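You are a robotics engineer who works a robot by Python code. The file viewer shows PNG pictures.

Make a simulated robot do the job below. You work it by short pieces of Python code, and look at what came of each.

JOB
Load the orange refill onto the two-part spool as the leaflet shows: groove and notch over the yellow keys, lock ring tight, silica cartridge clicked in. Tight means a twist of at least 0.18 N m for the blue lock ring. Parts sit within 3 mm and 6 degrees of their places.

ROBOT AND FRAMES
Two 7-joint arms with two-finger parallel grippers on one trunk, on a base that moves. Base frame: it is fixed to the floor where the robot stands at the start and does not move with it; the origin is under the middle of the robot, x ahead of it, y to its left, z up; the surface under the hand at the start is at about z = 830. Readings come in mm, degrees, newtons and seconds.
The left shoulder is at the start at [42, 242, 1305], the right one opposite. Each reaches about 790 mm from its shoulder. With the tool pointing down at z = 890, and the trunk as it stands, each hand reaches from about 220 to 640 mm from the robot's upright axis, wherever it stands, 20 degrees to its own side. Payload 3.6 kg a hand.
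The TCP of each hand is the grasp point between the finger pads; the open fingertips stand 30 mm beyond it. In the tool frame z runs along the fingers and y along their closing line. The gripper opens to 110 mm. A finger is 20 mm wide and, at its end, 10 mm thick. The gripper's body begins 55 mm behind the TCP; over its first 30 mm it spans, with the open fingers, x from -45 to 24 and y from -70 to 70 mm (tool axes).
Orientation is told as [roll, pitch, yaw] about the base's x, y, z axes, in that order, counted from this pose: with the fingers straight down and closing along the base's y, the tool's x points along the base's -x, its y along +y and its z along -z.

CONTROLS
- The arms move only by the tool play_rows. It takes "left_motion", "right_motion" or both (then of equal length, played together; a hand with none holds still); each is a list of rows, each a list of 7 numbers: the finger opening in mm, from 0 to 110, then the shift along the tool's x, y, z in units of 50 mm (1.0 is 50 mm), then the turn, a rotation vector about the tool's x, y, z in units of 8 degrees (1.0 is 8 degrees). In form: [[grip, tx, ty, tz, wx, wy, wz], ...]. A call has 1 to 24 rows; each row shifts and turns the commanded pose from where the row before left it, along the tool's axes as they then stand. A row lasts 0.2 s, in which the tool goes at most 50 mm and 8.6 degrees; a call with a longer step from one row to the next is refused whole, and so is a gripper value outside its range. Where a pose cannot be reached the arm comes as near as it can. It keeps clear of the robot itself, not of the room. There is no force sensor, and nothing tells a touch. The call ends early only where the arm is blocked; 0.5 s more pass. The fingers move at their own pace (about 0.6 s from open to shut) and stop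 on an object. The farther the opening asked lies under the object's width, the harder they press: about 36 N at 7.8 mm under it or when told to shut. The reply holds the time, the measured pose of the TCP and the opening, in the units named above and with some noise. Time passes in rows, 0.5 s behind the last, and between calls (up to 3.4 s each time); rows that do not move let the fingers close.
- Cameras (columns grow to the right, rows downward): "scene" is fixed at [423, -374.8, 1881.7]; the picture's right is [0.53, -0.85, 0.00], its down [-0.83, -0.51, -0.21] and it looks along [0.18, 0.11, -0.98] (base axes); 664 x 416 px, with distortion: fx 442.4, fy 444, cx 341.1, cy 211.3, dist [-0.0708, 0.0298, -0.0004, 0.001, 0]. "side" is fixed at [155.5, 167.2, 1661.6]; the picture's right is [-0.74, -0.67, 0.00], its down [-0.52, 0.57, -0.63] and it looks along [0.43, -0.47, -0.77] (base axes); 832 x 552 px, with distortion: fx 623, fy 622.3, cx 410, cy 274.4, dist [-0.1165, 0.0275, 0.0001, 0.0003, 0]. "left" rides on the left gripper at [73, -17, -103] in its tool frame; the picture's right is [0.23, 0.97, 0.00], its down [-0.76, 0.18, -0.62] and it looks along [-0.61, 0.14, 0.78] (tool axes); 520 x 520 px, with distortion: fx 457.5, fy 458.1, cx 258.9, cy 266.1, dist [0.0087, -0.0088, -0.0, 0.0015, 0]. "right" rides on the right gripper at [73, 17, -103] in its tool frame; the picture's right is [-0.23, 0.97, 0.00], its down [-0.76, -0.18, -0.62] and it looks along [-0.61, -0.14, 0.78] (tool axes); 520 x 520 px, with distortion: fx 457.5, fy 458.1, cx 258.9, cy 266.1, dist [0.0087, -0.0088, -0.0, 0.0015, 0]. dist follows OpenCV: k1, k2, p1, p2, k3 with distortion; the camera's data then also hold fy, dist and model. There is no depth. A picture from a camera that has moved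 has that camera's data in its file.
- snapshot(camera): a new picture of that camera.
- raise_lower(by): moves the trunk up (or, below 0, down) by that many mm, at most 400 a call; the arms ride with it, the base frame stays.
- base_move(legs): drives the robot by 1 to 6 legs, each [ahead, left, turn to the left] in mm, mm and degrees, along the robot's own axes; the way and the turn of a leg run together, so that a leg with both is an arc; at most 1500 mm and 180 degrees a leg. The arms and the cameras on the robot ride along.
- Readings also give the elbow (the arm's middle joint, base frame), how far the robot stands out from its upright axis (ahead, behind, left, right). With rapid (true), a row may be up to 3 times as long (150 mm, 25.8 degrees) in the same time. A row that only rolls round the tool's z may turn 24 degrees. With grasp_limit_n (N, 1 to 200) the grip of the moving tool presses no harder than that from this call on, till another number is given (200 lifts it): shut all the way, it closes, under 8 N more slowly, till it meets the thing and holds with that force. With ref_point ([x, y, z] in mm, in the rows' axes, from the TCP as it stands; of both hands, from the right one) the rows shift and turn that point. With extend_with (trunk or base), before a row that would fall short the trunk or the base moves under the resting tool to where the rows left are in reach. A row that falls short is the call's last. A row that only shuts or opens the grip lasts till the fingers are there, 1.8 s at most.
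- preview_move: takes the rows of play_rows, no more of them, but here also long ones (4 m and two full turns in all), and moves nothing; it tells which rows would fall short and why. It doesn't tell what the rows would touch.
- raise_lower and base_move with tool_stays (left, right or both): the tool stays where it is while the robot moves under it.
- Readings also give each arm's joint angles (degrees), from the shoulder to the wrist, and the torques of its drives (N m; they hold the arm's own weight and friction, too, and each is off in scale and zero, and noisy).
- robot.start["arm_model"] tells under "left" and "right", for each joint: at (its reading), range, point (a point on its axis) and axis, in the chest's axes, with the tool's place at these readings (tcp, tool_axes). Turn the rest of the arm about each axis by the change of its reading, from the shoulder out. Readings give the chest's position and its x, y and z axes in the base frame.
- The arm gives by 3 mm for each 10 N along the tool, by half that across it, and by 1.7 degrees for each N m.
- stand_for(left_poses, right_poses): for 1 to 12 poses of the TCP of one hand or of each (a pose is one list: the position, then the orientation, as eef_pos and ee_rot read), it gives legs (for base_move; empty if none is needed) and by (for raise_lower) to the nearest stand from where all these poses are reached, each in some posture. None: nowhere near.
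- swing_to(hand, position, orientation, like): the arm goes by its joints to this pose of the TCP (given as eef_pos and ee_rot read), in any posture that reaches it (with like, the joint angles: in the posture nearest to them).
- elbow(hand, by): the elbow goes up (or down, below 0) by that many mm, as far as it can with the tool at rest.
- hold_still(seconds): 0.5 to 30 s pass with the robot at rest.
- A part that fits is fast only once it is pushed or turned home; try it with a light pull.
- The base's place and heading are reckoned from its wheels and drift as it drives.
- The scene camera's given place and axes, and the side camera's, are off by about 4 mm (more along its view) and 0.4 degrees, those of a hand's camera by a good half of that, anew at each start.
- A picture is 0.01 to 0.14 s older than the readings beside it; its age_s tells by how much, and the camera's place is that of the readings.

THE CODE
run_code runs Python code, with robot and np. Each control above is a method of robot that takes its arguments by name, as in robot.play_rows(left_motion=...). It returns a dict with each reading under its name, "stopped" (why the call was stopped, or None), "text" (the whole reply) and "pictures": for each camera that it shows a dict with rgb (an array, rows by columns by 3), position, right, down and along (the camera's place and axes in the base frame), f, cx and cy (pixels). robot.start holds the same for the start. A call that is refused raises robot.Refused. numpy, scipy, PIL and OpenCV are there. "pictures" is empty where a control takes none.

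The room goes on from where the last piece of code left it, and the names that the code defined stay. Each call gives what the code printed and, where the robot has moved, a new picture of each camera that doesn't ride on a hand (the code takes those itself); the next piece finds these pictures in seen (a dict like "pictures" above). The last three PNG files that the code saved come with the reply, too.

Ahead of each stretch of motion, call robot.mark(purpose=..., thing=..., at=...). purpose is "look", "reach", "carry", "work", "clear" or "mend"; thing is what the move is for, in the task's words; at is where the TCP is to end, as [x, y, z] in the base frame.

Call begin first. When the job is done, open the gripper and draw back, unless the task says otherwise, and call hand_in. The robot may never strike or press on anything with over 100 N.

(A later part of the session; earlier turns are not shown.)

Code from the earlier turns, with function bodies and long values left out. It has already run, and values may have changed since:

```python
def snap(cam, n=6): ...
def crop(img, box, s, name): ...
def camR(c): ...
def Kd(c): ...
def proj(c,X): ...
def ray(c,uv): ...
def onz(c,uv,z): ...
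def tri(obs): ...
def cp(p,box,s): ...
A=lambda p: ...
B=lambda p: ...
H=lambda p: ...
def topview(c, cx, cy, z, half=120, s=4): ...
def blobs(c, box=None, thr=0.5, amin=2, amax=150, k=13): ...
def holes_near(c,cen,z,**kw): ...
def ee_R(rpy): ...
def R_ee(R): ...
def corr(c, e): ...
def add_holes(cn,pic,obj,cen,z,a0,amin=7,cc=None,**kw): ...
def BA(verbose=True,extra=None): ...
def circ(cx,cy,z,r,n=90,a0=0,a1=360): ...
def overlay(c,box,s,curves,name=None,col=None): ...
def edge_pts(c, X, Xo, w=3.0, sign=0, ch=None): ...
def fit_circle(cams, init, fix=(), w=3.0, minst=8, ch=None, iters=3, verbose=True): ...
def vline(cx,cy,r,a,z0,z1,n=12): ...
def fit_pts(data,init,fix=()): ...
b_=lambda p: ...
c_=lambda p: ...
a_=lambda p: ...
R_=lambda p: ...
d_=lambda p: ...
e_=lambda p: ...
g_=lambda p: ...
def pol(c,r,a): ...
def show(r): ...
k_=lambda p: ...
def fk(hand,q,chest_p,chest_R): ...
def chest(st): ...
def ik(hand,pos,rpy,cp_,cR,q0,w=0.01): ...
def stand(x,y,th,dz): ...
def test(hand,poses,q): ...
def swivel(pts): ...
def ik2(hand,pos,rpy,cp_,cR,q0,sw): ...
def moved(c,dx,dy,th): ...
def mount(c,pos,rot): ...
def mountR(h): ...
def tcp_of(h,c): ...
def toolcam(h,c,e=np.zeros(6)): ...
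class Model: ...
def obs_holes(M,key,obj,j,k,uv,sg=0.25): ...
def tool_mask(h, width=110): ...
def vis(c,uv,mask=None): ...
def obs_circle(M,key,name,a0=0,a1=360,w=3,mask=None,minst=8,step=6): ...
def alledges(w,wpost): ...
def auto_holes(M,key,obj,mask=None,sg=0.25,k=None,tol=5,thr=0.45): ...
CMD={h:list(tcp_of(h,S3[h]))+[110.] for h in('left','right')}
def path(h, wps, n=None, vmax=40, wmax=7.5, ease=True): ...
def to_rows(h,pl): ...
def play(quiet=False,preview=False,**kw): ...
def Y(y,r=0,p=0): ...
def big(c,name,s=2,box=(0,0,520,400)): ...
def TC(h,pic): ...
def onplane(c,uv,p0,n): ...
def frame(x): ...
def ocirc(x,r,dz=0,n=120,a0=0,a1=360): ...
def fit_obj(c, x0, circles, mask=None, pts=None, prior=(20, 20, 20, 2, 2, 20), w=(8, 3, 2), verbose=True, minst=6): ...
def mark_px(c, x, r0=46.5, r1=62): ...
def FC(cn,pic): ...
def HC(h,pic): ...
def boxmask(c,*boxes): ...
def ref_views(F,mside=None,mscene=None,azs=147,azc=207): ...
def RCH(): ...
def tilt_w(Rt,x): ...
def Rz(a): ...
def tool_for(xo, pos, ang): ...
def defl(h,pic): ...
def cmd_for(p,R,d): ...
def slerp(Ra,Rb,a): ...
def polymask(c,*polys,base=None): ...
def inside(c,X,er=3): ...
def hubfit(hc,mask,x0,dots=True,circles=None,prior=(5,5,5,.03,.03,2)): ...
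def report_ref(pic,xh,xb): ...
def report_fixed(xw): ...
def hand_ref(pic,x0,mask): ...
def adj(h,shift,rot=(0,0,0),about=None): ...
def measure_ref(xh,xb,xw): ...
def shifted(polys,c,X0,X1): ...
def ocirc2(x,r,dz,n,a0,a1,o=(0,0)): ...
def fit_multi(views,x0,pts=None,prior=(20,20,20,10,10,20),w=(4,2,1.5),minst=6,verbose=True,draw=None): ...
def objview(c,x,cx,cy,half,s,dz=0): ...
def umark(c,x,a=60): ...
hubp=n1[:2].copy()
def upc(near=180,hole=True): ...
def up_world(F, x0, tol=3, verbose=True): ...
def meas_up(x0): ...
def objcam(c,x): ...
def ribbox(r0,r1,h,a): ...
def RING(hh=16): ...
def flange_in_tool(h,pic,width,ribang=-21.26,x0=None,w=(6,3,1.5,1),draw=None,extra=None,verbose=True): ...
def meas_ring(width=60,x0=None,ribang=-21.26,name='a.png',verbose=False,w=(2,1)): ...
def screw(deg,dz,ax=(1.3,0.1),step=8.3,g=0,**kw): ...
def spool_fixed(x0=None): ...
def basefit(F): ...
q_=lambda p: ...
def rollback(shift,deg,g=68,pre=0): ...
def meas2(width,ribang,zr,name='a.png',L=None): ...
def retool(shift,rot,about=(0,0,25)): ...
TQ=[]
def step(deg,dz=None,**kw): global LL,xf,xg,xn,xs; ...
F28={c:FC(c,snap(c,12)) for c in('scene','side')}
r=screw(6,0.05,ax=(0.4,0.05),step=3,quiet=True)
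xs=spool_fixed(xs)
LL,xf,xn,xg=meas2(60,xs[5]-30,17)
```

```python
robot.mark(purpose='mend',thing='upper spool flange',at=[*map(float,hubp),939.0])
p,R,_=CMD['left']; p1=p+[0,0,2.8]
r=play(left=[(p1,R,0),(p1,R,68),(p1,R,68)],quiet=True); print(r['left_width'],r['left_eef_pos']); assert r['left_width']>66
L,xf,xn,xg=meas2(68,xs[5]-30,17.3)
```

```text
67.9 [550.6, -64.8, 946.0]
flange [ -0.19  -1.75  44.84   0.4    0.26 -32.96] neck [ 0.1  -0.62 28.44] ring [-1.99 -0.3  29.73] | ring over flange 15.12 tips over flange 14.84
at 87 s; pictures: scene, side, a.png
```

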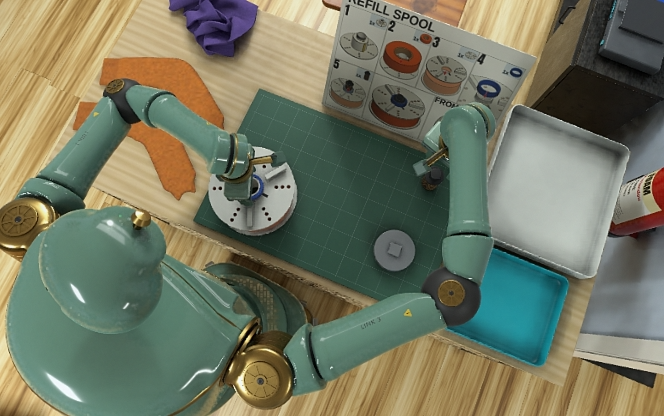

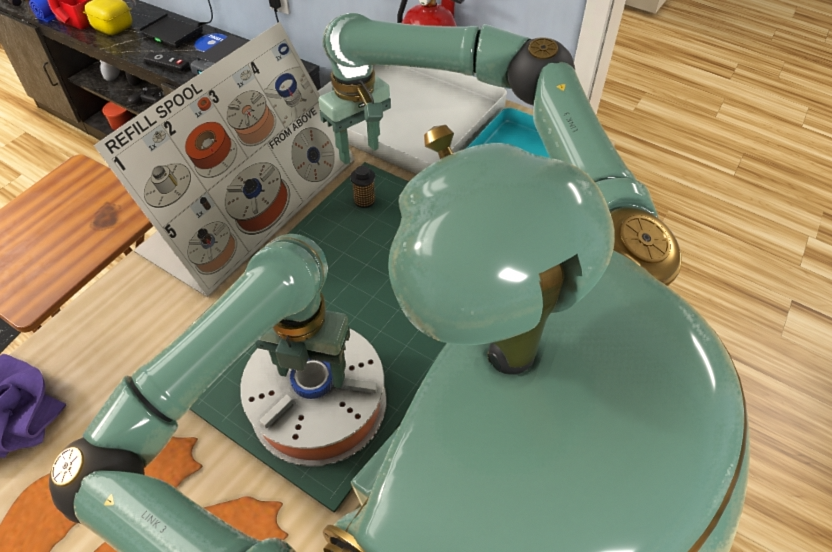

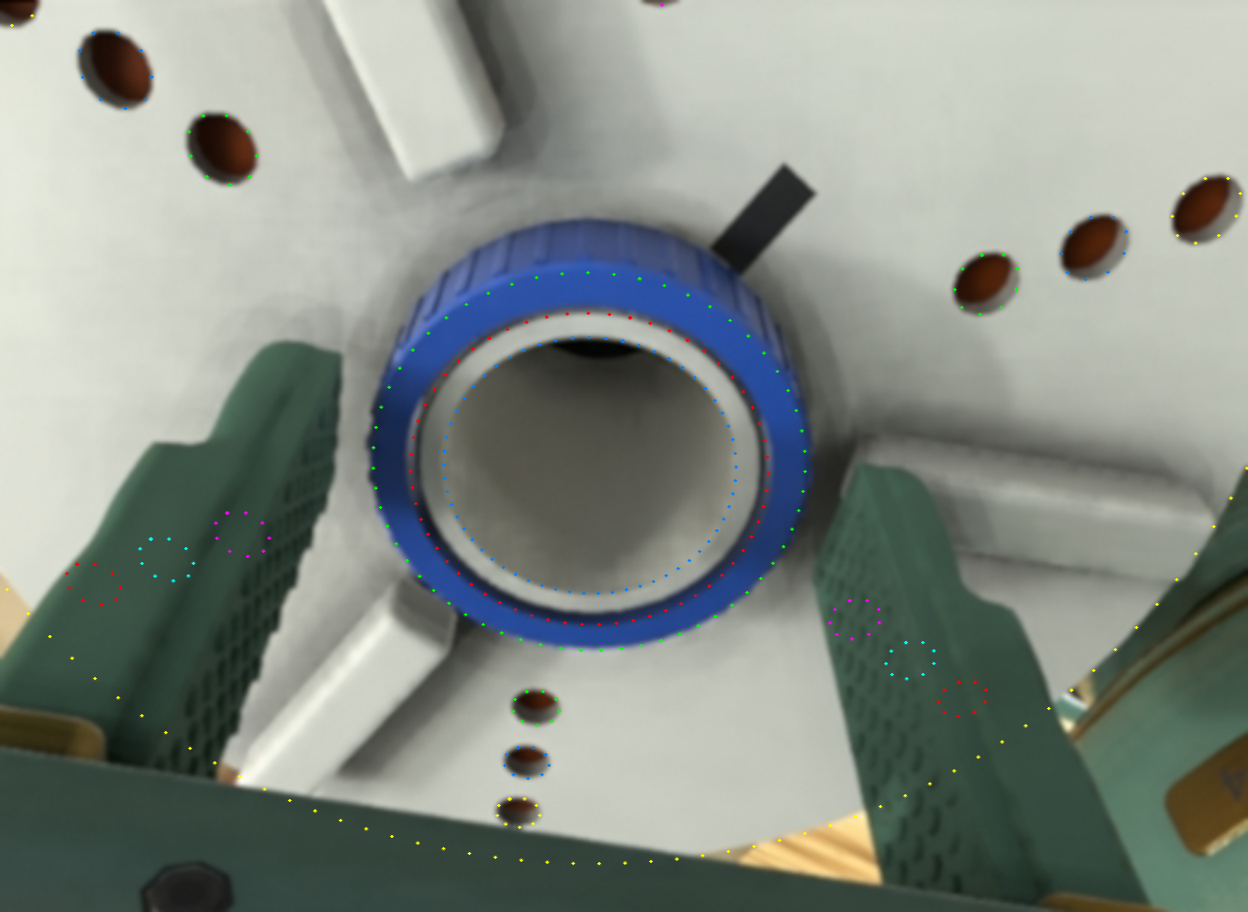

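```python
p,R,_=CMD['left']; c=p+R@np.array([0,-0.5,0]); pl=[]
for a,dz in((4,1.2),(12,1.2),(20,1.2),(27,1.0),(32,0),(33,-6)):
    pl.append((c+[0,0,dz],Rz(a)@R,68))
r=play(left=pl,quiet=True)
xs=spool_fixed(xs); L,xf,xn,xg=meas2(68,xs[5]-30,17.3)
v=np.array([-10,-44])-xf[:2]; gap=np.degrees(np.arctan2(v[1],v[0]))%360-(xf[5]+240+np.degrees(np.arcsin(6/np.hypot(*v)))); print('gap',gap)
assert 3<gap<12 and xf[2]-30<11
r=screw(-(gap+5.8),0,ax=tuple(xn[:2]),step=4.5,g=68,quiet=True)
xs=spool_fixed(np.r_[552.3,-62,899.8,0,0,6.5]); L,xf,xn,xg=meas2(68,xs[5]-30,17.3)
```

```text
upper flange [553.57 -62.35 899.74   0.    -0.02   3.01] 26 mad 0.055 notch -86.99
flange [ 1.07 -0.66 40.1   0.31  0.49  0.17] neck [ 0.73  0.29 23.49] ring [-1.73  0.54 25.33] | ring over flange 14.78 tips over flange 10.1
gap 7.794478753322267
upper flange [551.93 -61.85 899.79   0.09   0.13   6.68] 28 mad 0.051 notch -83.32
flange [-1.4   0.2  38.28  0.27  0.45  9.89] neck [-0.43  1.08 21.88] ring [-2.53  1.44 23.07] | ring over flange 15.21 tips over flange 8.28
at 90 s; pictures: scene, side, a.png
```

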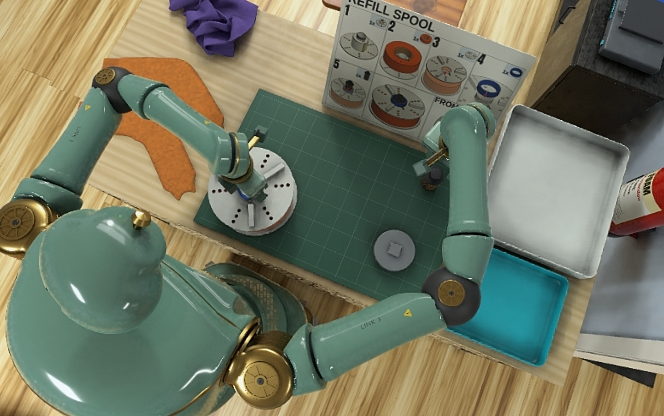

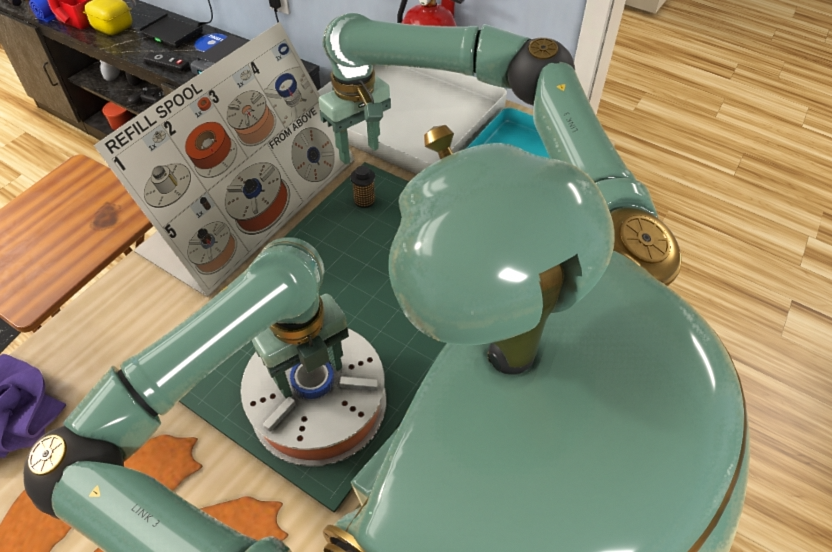

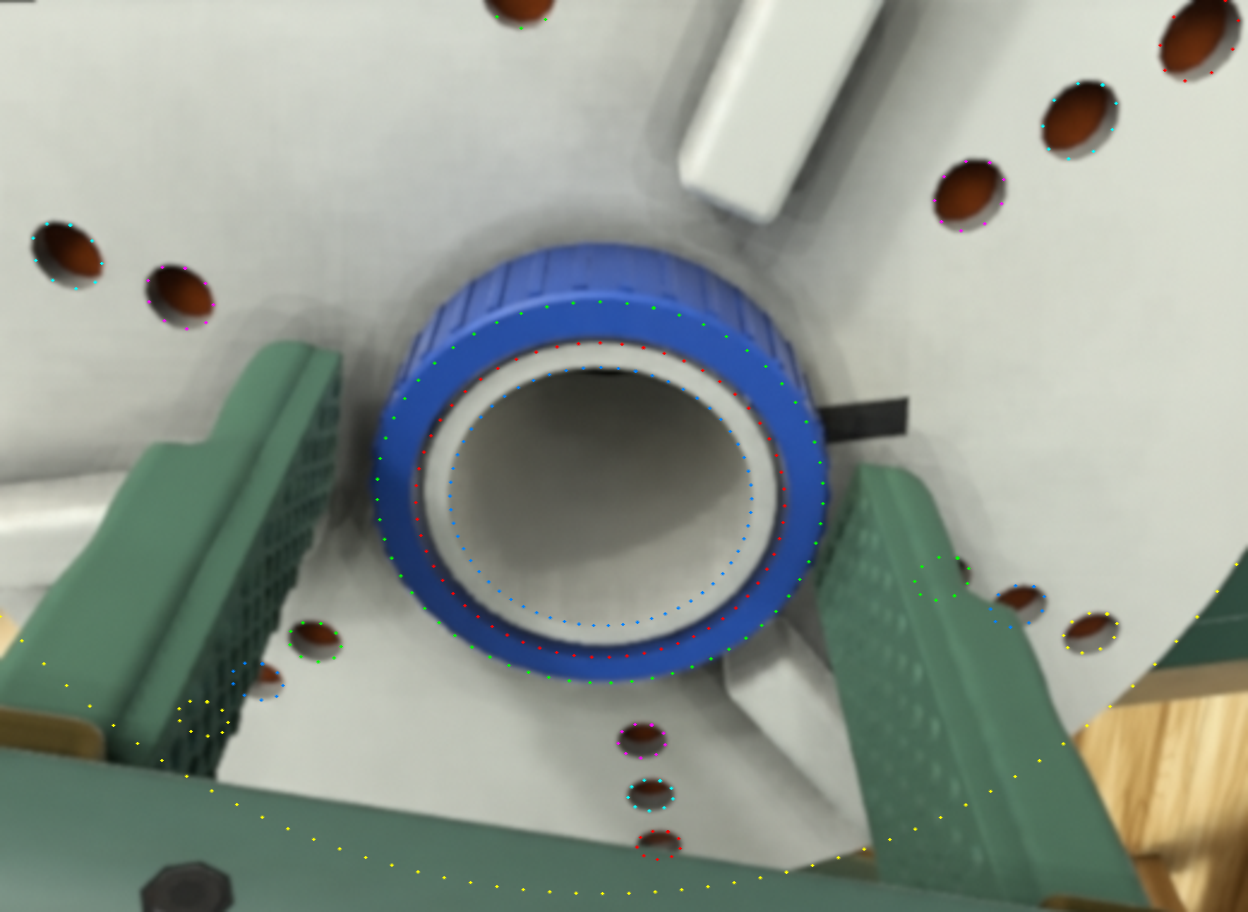

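```python
import inspect
print(CMD['left'], R_ee(CMD['left'][1]))
print(TQ)
```

```text
[array([551.965, -60.797, 939.881]), array([[ 0.972, -0.234, -0.003],
       [-0.234, -0.972,  0.009],
       [-0.005, -0.008, -1.   ]]), 68] [ -0.472  -0.288 166.495]
[-0.29, -0.34]
at 90 s; pictures: none, as the robot has not moved
```

```python
xs=spool_fixed(xs)
LL,xf,xn,xg=meas2(68,xs[5]-30,17.3)
S=snap('side',4); 
print(type(S), S.keys() if hasattr(S,'keys') else None)
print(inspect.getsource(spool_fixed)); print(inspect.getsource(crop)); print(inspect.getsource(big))
```

```text
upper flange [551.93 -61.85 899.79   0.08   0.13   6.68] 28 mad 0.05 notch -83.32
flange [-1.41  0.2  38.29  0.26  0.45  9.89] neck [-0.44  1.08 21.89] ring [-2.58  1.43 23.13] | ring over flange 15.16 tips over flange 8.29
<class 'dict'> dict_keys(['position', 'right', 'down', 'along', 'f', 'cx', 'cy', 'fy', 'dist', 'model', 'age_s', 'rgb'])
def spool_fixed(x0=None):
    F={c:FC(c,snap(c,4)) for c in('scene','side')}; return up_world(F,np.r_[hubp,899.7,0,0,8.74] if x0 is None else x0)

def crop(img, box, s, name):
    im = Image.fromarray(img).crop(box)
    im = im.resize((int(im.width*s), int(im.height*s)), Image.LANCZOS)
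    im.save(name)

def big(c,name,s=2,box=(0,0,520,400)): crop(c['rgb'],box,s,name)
at 90 s; pictures: a.png
```

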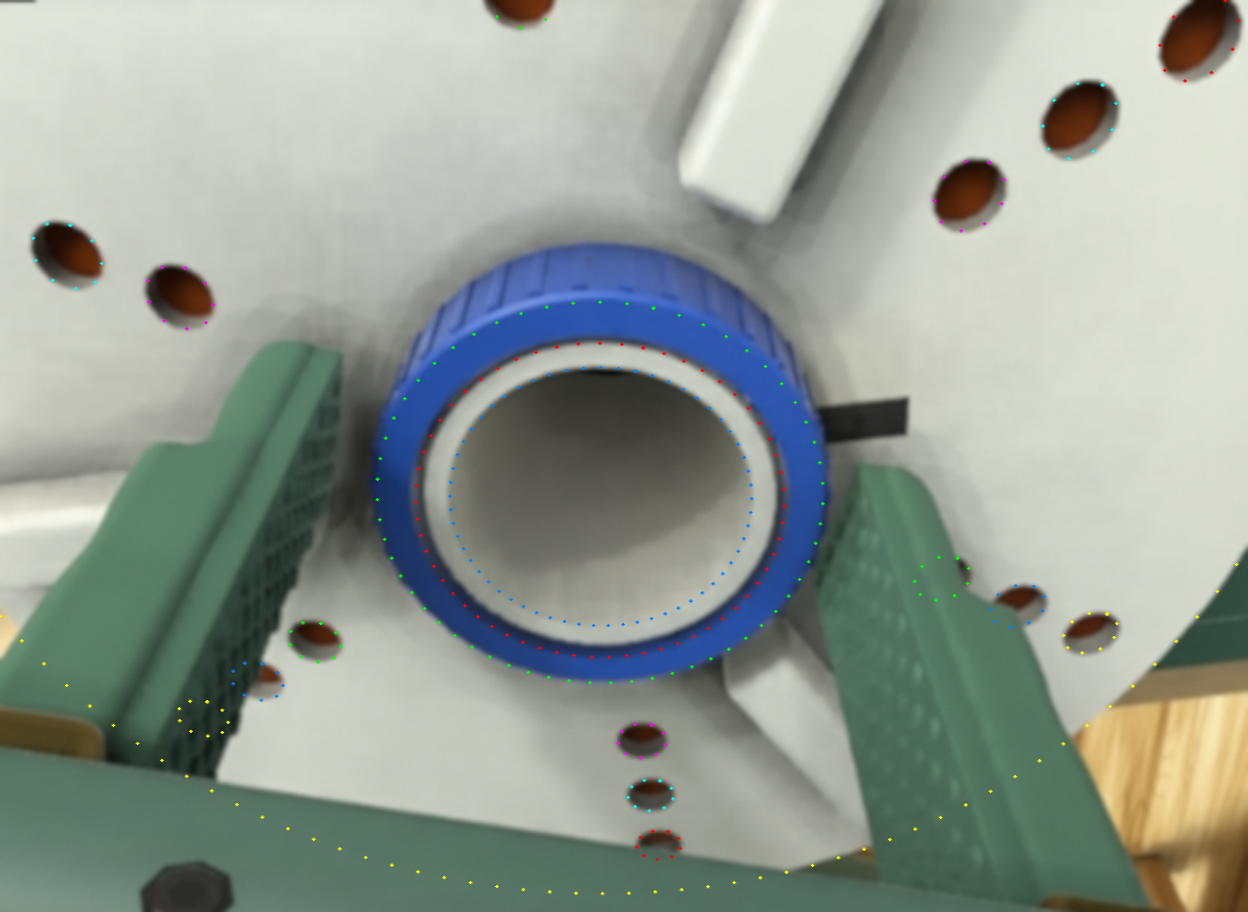

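```python
p,R,_=CMD['left']
robot.mark(purpose='work',thing='blue lock ring',at=(p+R@np.array([-0.4,1.1,-7.8])).tolist())
r=rollback([-0.4,1.1,-7.8],160,pre=2)
xs=spool_fixed(xs)
LL,xf,xn,xg=meas2(68,xs[5]-30,17.3)
```

```text
None cmd [551.3 -61.8 947.7] [  0.36   0.42 -33.5 ] read [550.2, -65.3, 947.6] [0.3, 0.5, -33.6] [121.0, 12.2, -106.9, 115.8, 127.2, -84.6, 85.3] [13.79, 3.79, 8.94, -0.21, 0.1, 0.1, -0.28] ["left joints allow a turn about the tool's z of: [300.0, -130.0]"] 92.2
upper flange [551.68 -62.03 899.83  -0.03   0.09   7.23] 26 mad 0.05 notch -82.77
flange [  0.03   1.39  46.37   0.58  -0.24 169.5 ] neck [-0.73  0.97 29.96] ring [-2.71  1.35 31.17] | ring over flange 15.2 tips over flange 16.37
at 92 s; pictures: scene, side, a.png
```

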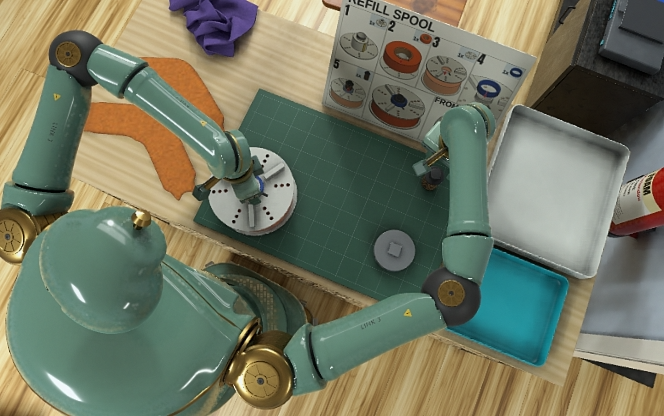

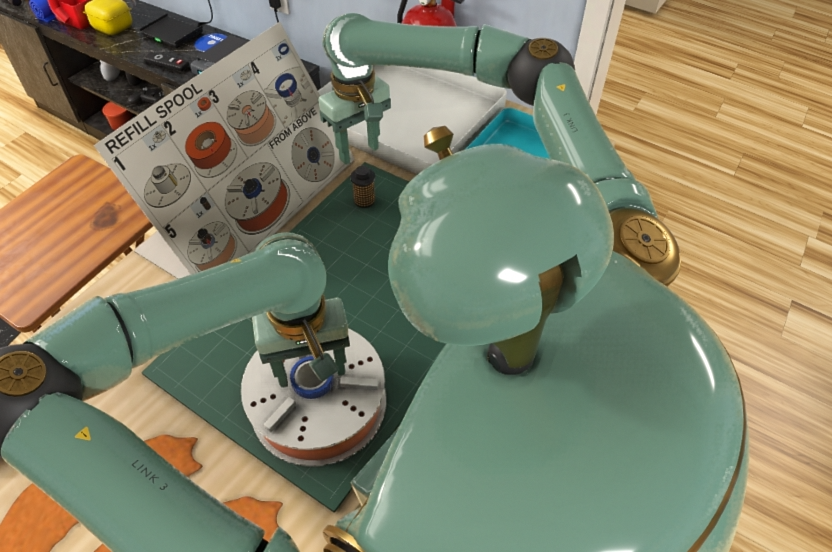

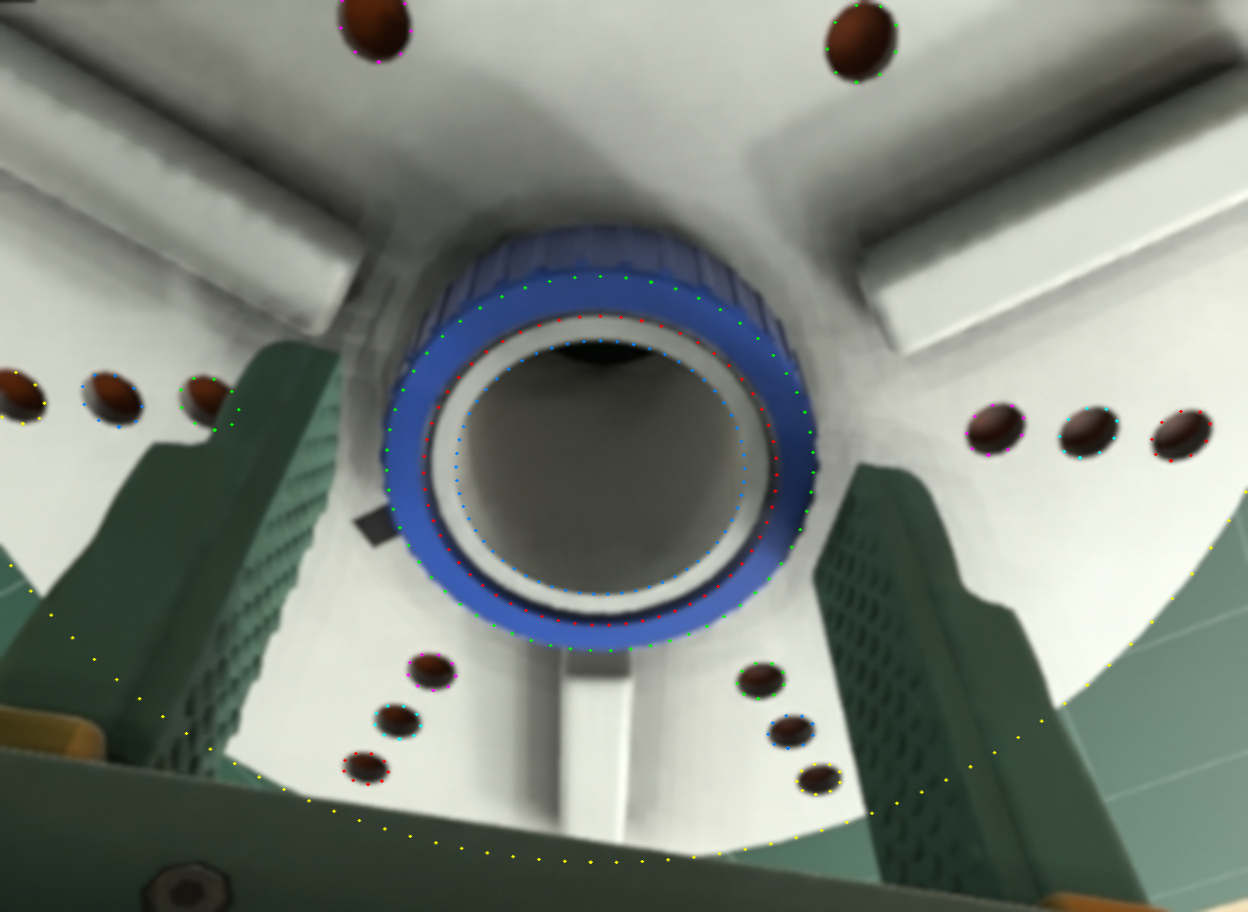

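```python
pt,Rt=retool([-0.7,0.7,1.2],[0.2,-0.3,0],about=(0,0,30))
r=play(left=[(pt,Rt,68),(pt,Rt,62)])
LL,xf,xn,xg=meas2(62,xs[5]-30,17.3)
```

```text
left cmd [552.2 -61.5 946.5] [  0.16   0.12 -33.51] read [551.1, -64.2, 946.3] [0.1, 0.5, -33.5] w 61.6 
   q [120.8, 12.3, -106.9, 115.7, 127.1, -84.5, 85.1] tau [13.4, 2.85, 8.98, -0.45, -0.04, 0.26, -0.17] elbow [544.3, 209.1, 1222.6]
t 92.9 chest [250.2, -93.6, 1134.4]
flange [ -0.1    0.52  45.45   0.39  -0.37 169.45] neck [-0.67  0.02 28.77] ring [-2.86  0.41 30.28] | ring over flange 15.17 tips over flange 15.45
at 93 s; pictures: scene, side, a.png
```

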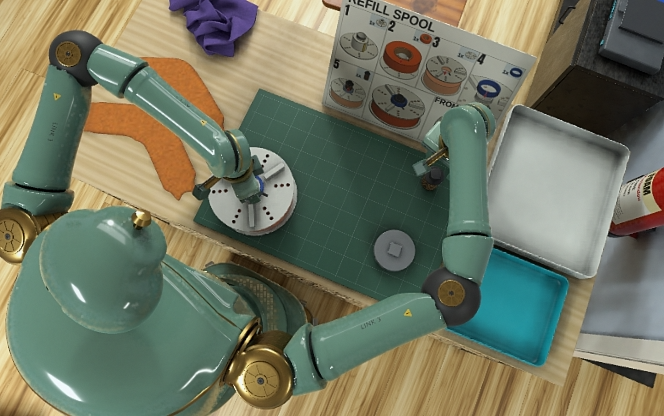

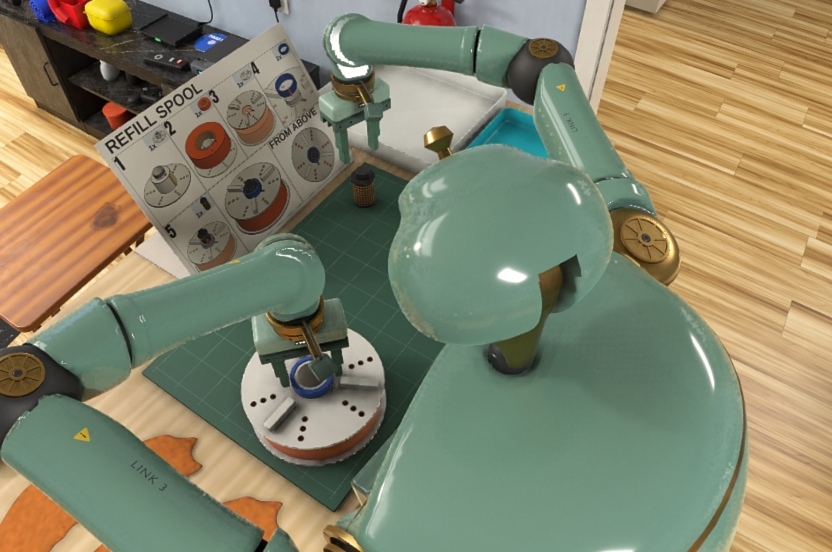

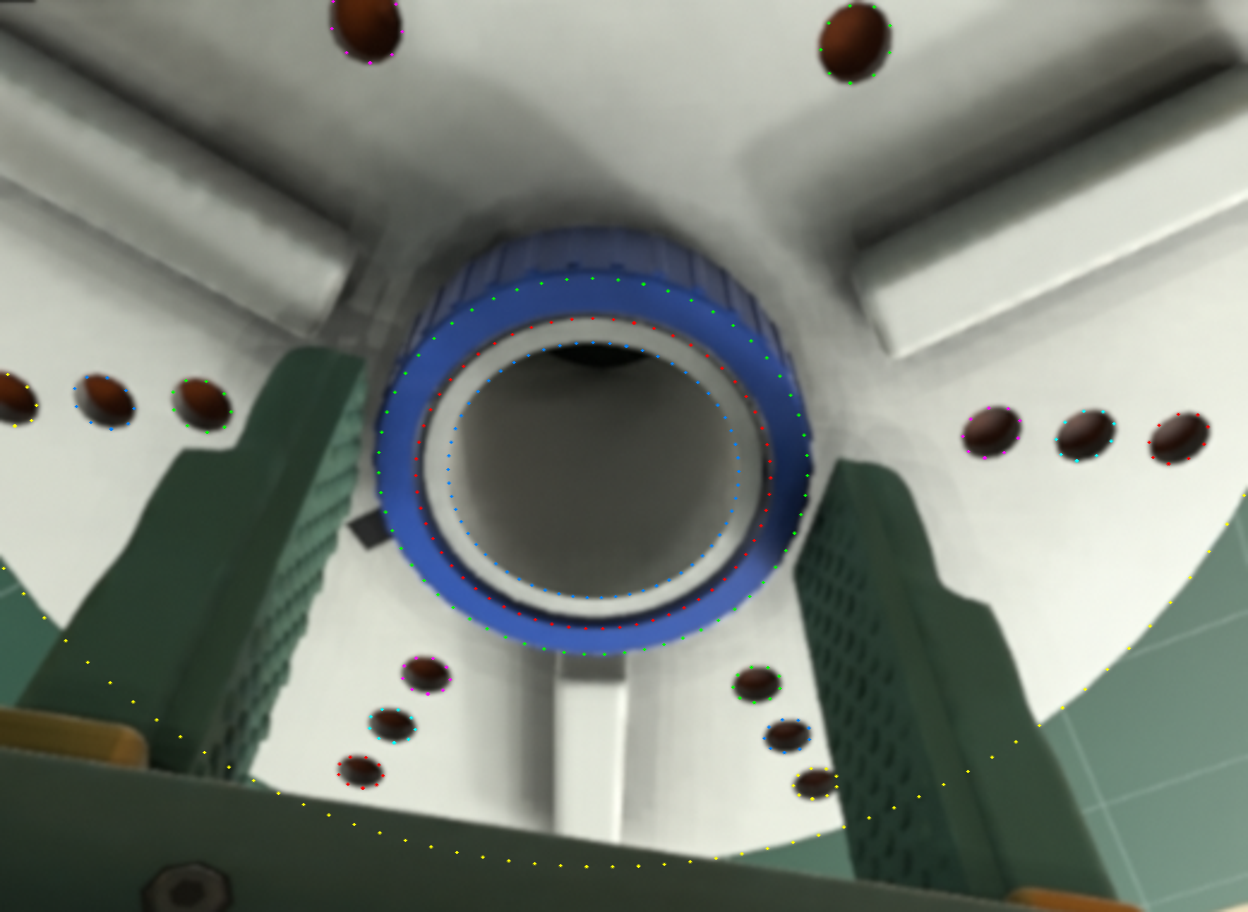

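```python
pt,Rt=retool([-0.5,0.0,0.1],[0,0,0],about=(0,0,30))
r=play(left=[(pt,Rt,0)]*4,grasp_limit_n=28)
xs=spool_fixed(xs)
LL,xf,xn,xg=meas2(58,xs[5]-30,17.3)
```

```text
left cmd [552.7 -61.7 946.4] [  0.16   0.12 -33.51] read [551.5, -64.2, 946.5] [-0.2, 0.3, -33.5] w 57.5 
   q [120.7, 12.5, -106.8, 115.7, 126.9, -84.4, 84.9] tau [13.02, 3.63, 8.89, -1.17, -0.34, 0.12, -0.22] elbow [547.1, 209.0, 1223.8]
t 94.1 chest [249.9, -93.6, 1134.4]
upper flange [551.73 -62.09 899.84  -0.07   0.1    7.24] 26 mad 0.046 notch -82.76
flange [  0.3    0.54  45.75   0.2   -0.22 169.4 ] neck [-0.28 -0.01 28.99] ring [-2.55  0.4  30.64] | ring over flange 15.11 tips over flange 15.75
at 94 s; pictures: scene, side, a.png
```

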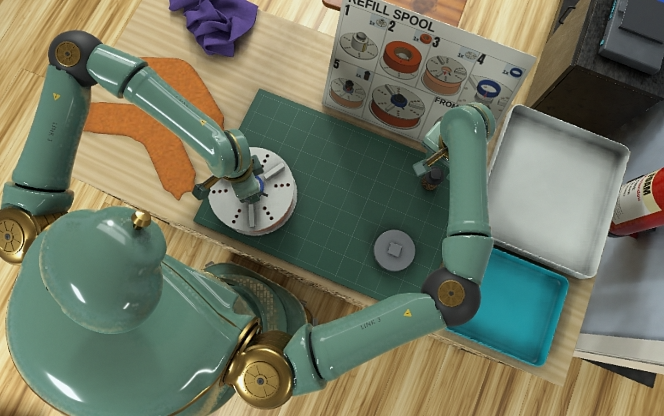

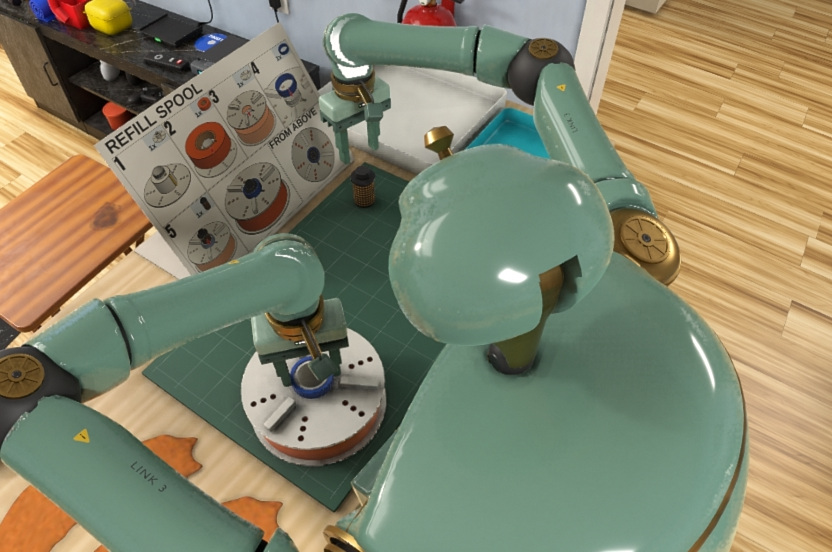

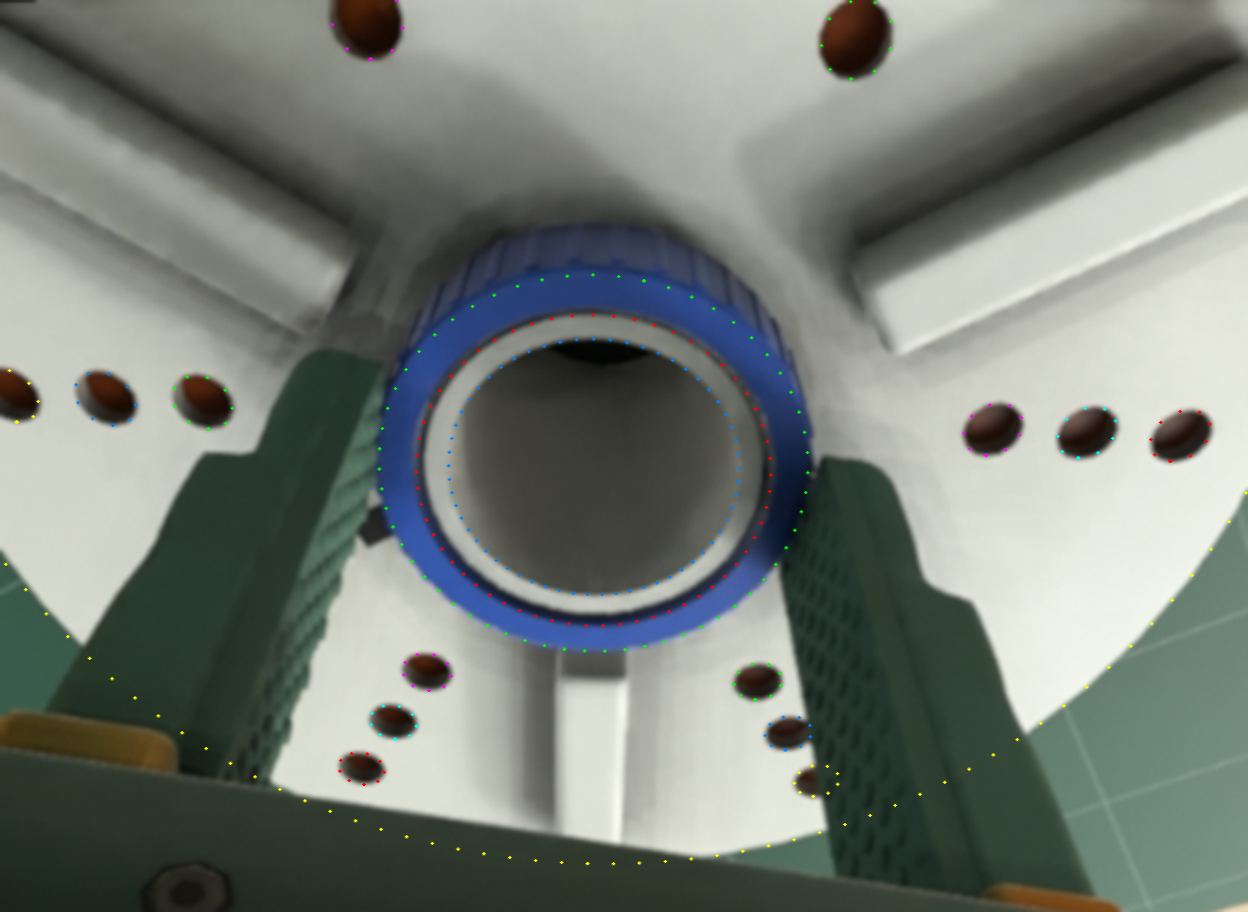

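```python
def step(deg,dz=None,ax=(0,0),**kw):
    global xs,LL,xf,xn,xg
    r=screw(deg,deg*3/360 if dz is None else dz,ax=ax,quiet=True,**kw)
    xs=spool_fixed(xs); LL,xf,xn,xg=meas2(58,xs[5]-30,17)
    yc=R_ee(CMD['left'][1])[2]; TQ.append(r['left_joint torques'][6])
    print('  yaw cmd',round(yc,2),'read',r['left_ee_rot'],'w',r['left_width'],'q',r['left_joint angles'],'tau',r['left_joint torques'],'elbow',r['left_elbow'],[l for l in r['text'].split('\n') if 'left joints allow' in l],r['t'])
    return r
Lprev=LL
r=step(70,dz=0.9)
```

```text
upper flange [551.76 -62.07 899.82   0.01   0.06   7.27] 26 mad 0.044 notch -82.73
flange [-0.   -0.83 45.1   0.25  0.27 99.85] neck [-0.49  0.07 28.7 ] ring [-3.2   0.38 31.43] | ring over flange 13.67 tips over flange 15.1
  yaw cmd -103.51 read [-0.1, -0.2, -103.7] w 57.5 q [108.4, 15.0, -95.8, 115.9, 125.4, -100.3, 23.4] tau [13.36, 3.07, 9.74, 0.07, -0.4, 0.0, -0.22] elbow [553.2, 225.8, 1164.4] ["left joints allow a turn about the tool's z of: [230.0, -200.0]"] 96.3
at 96 s; pictures: scene, side, a.png
```

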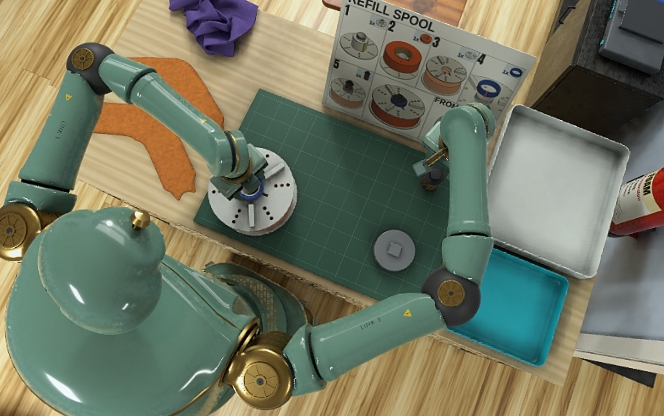

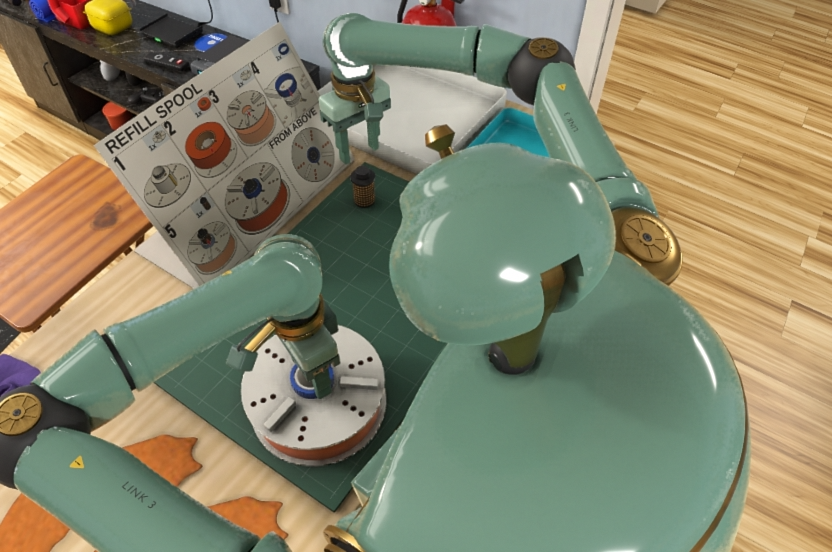

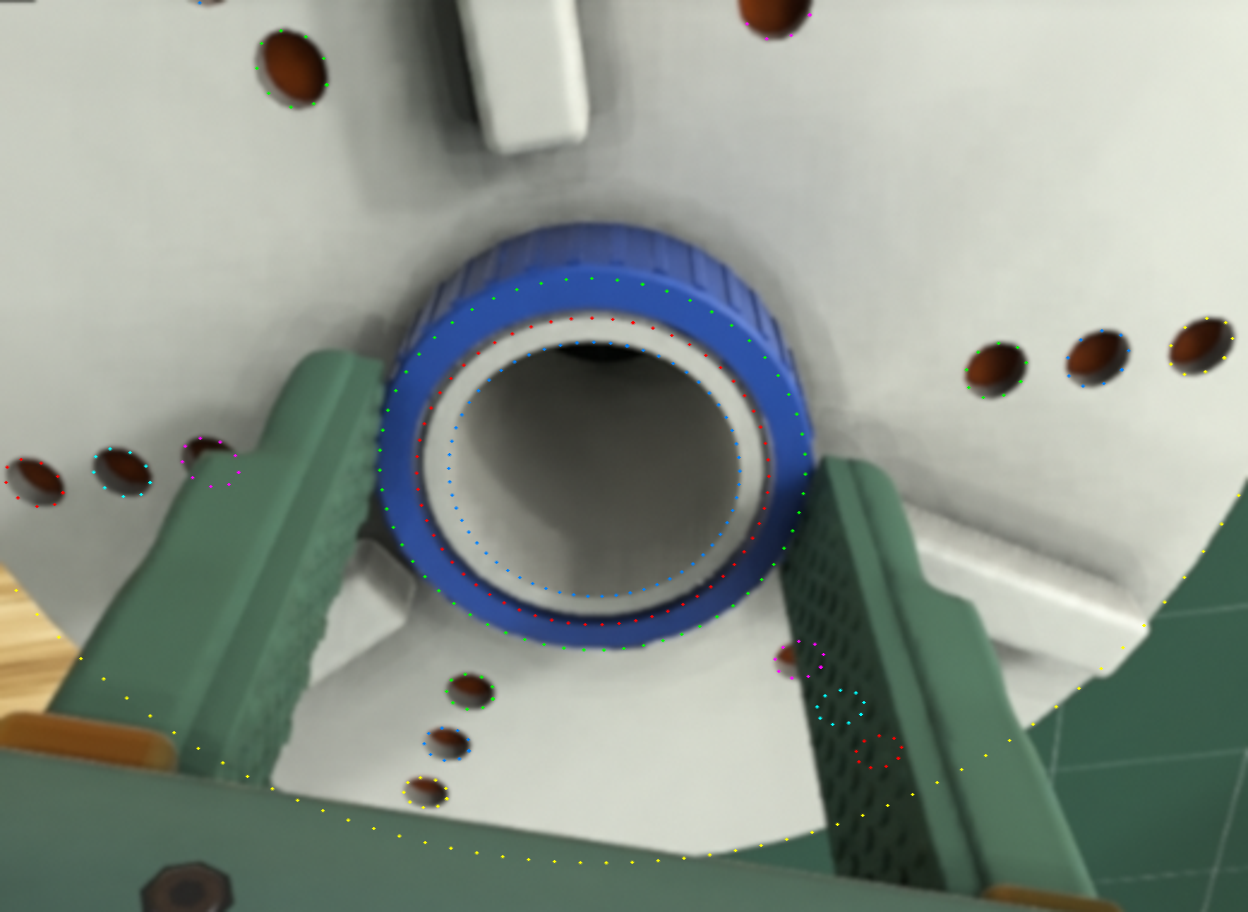

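```python
r=step(60,dz=0.4)
```

```text
upper flange [551.76 -62.06 899.81  -0.03   0.11   7.25] 26 mad 0.037 notch -82.75
flange [-1.21 -0.96 44.77  0.32  0.54 39.83] neck [-0.61  0.09 28.37] ring [-1.78  0.22 29.71] | ring over flange 15.07 tips over flange 14.77
  yaw cmd -163.51 read [0.0, -0.5, -163.5] w 57.5 q [98.7, 15.2, -86.8, 115.6, 126.8, -114.1, -29.7] tau [14.34, 1.68, 10.76, 0.45, -0.59, -0.09, -0.25] elbow [551.5, 224.6, 1119.8] ["left joints allow a turn about the tool's z of: [170.0, -260.0]"] 98.2
at 98 s; pictures: scene, side, a.png
```

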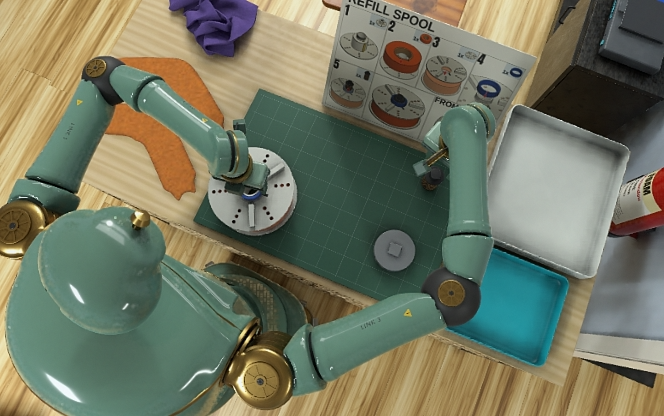

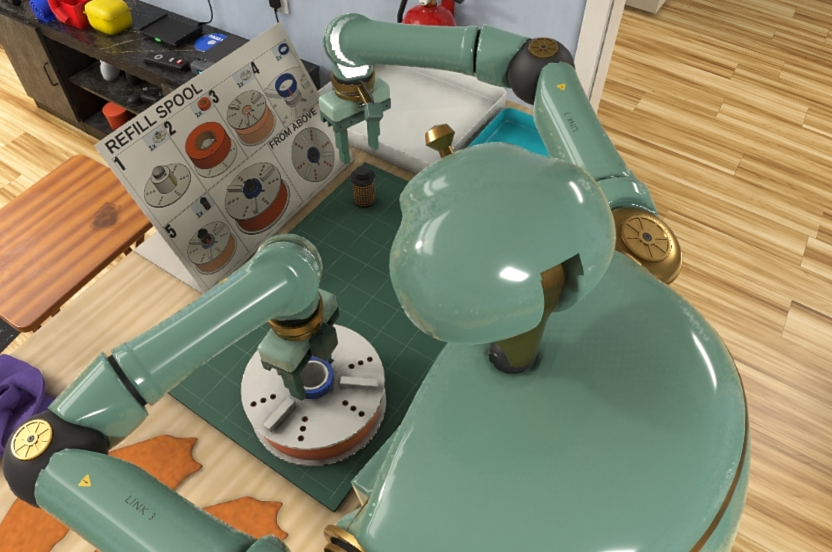

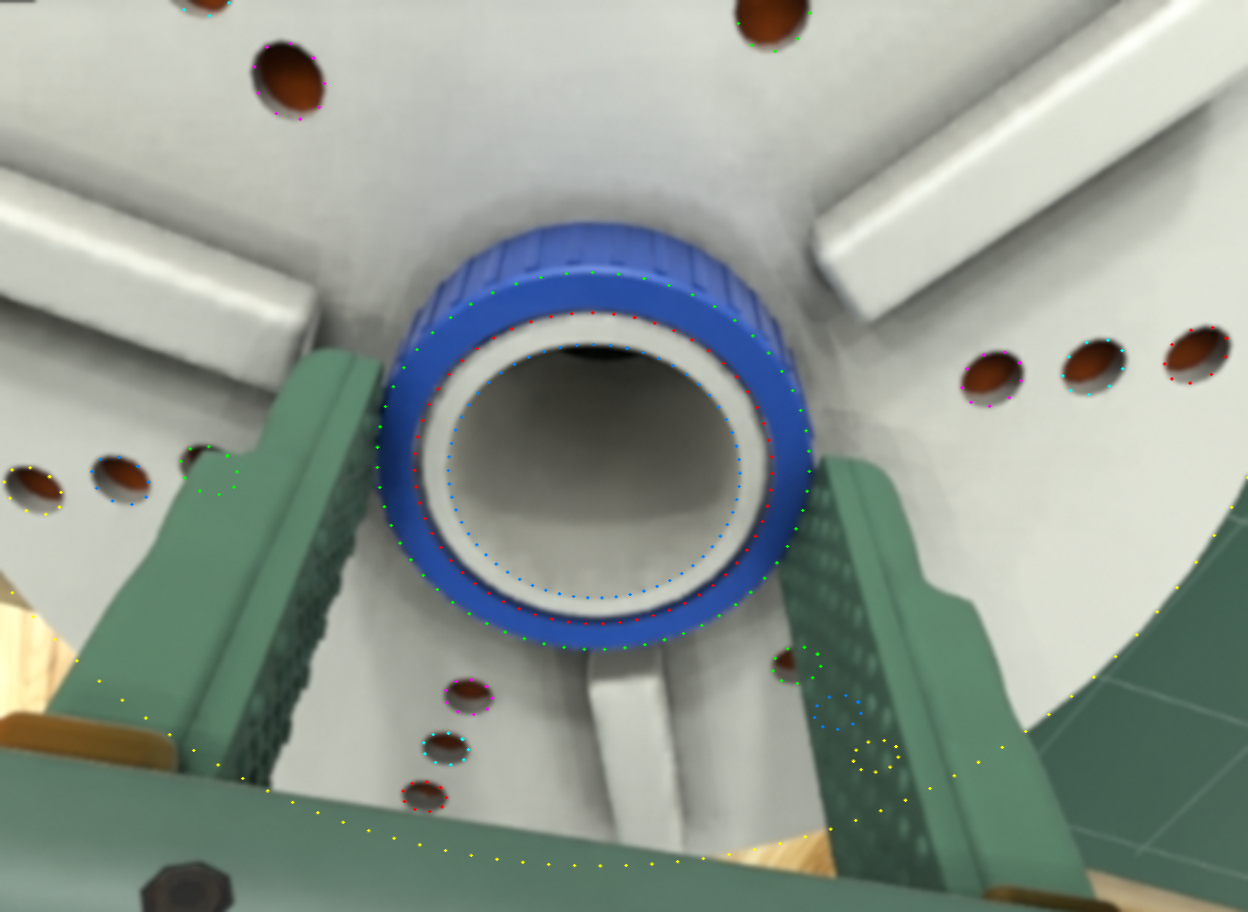

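```python
a0=xs[5]
for k in range(3):
    r=step(20,dz=0.15)
    if TQ[-1]<-0.40 or abs(xs[5]-a0)>0.6 or xf[2]-30<14.2: break
print(TQ)
```

```text
upper flange [551.77 -62.06 899.81  -0.03   0.12   7.24] 27 mad 0.053 notch -82.76
flange [-1.62 -0.71 44.58  0.36  0.15 19.66] neck [-0.57  0.08 28.18] ring [-1.95  0.35 29.97] | ring over flange 14.61 tips over flange 14.58
  yaw cmd 176.49 read [0.0, -0.2, 176.3] w 57.5 q [95.7, 14.8, -83.6, 115.8, 127.9, -119.5, -46.7] tau [13.4, 1.96, 9.64, 0.19, -0.62, -0.21, -0.33] elbow [554.9, 224.0, 1104.3] ["left joints allow a turn about the tool's z of: [150.0, -280.0]"] 99.1
upper flange [551.83 -62.06 899.74  -0.08   0.13   7.22] 28 mad 0.043 notch -82.78
flange [-1.97 -0.56 44.44  0.39 -0.04 -0.53] neck [-0.44 -0.13 27.73] ring [-2.11  0.17 30.07] | ring over flange 14.37 tips over flange 14.44
  yaw cmd 156.49 read [0.1, 0.1, 156.4] w 57.5 q [92.8, 14.6, -80.9, 116.1, 128.5, -123.9, -64.1] tau [12.92, 3.2, 9.66, 1.29, -0.23, -0.22, -0.27] elbow [551.6, 221.8, 1087.3] ["left joints allow a turn about the tool's z of: [130.0, -300.0]"] 100.0
upper flange [551.72 -61.81 899.86  -0.01   0.14   7.19] 27 mad 0.05 notch -82.81
flange [ -2.41  -0.15  44.71   0.43  -0.02 -19.72] neck [-0.94 -0.13 28.3 ] ring [-2.53  0.1  30.54] | ring over flange 14.17 tips over flange 14.71
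  yaw cmd 136.49 read [0.3, 0.0, 137.0] w 56.3 q [89.4, 13.8, -77.5, 115.9, 130.5, -130.0, -80.1] tau [13.64, 0.41, 9.99, 1.8, 0.15, 0.44, -0.55] elbow [550.8, 215.9, 1070.9] ["left joints allow a turn about the tool's z of: [110.0, -320.0]"] 101.0
[-0.29, -0.34, -0.22, -0.25, -0.33, -0.27, -0.55]
at 101 s; pictures: scene, side, a.png
```

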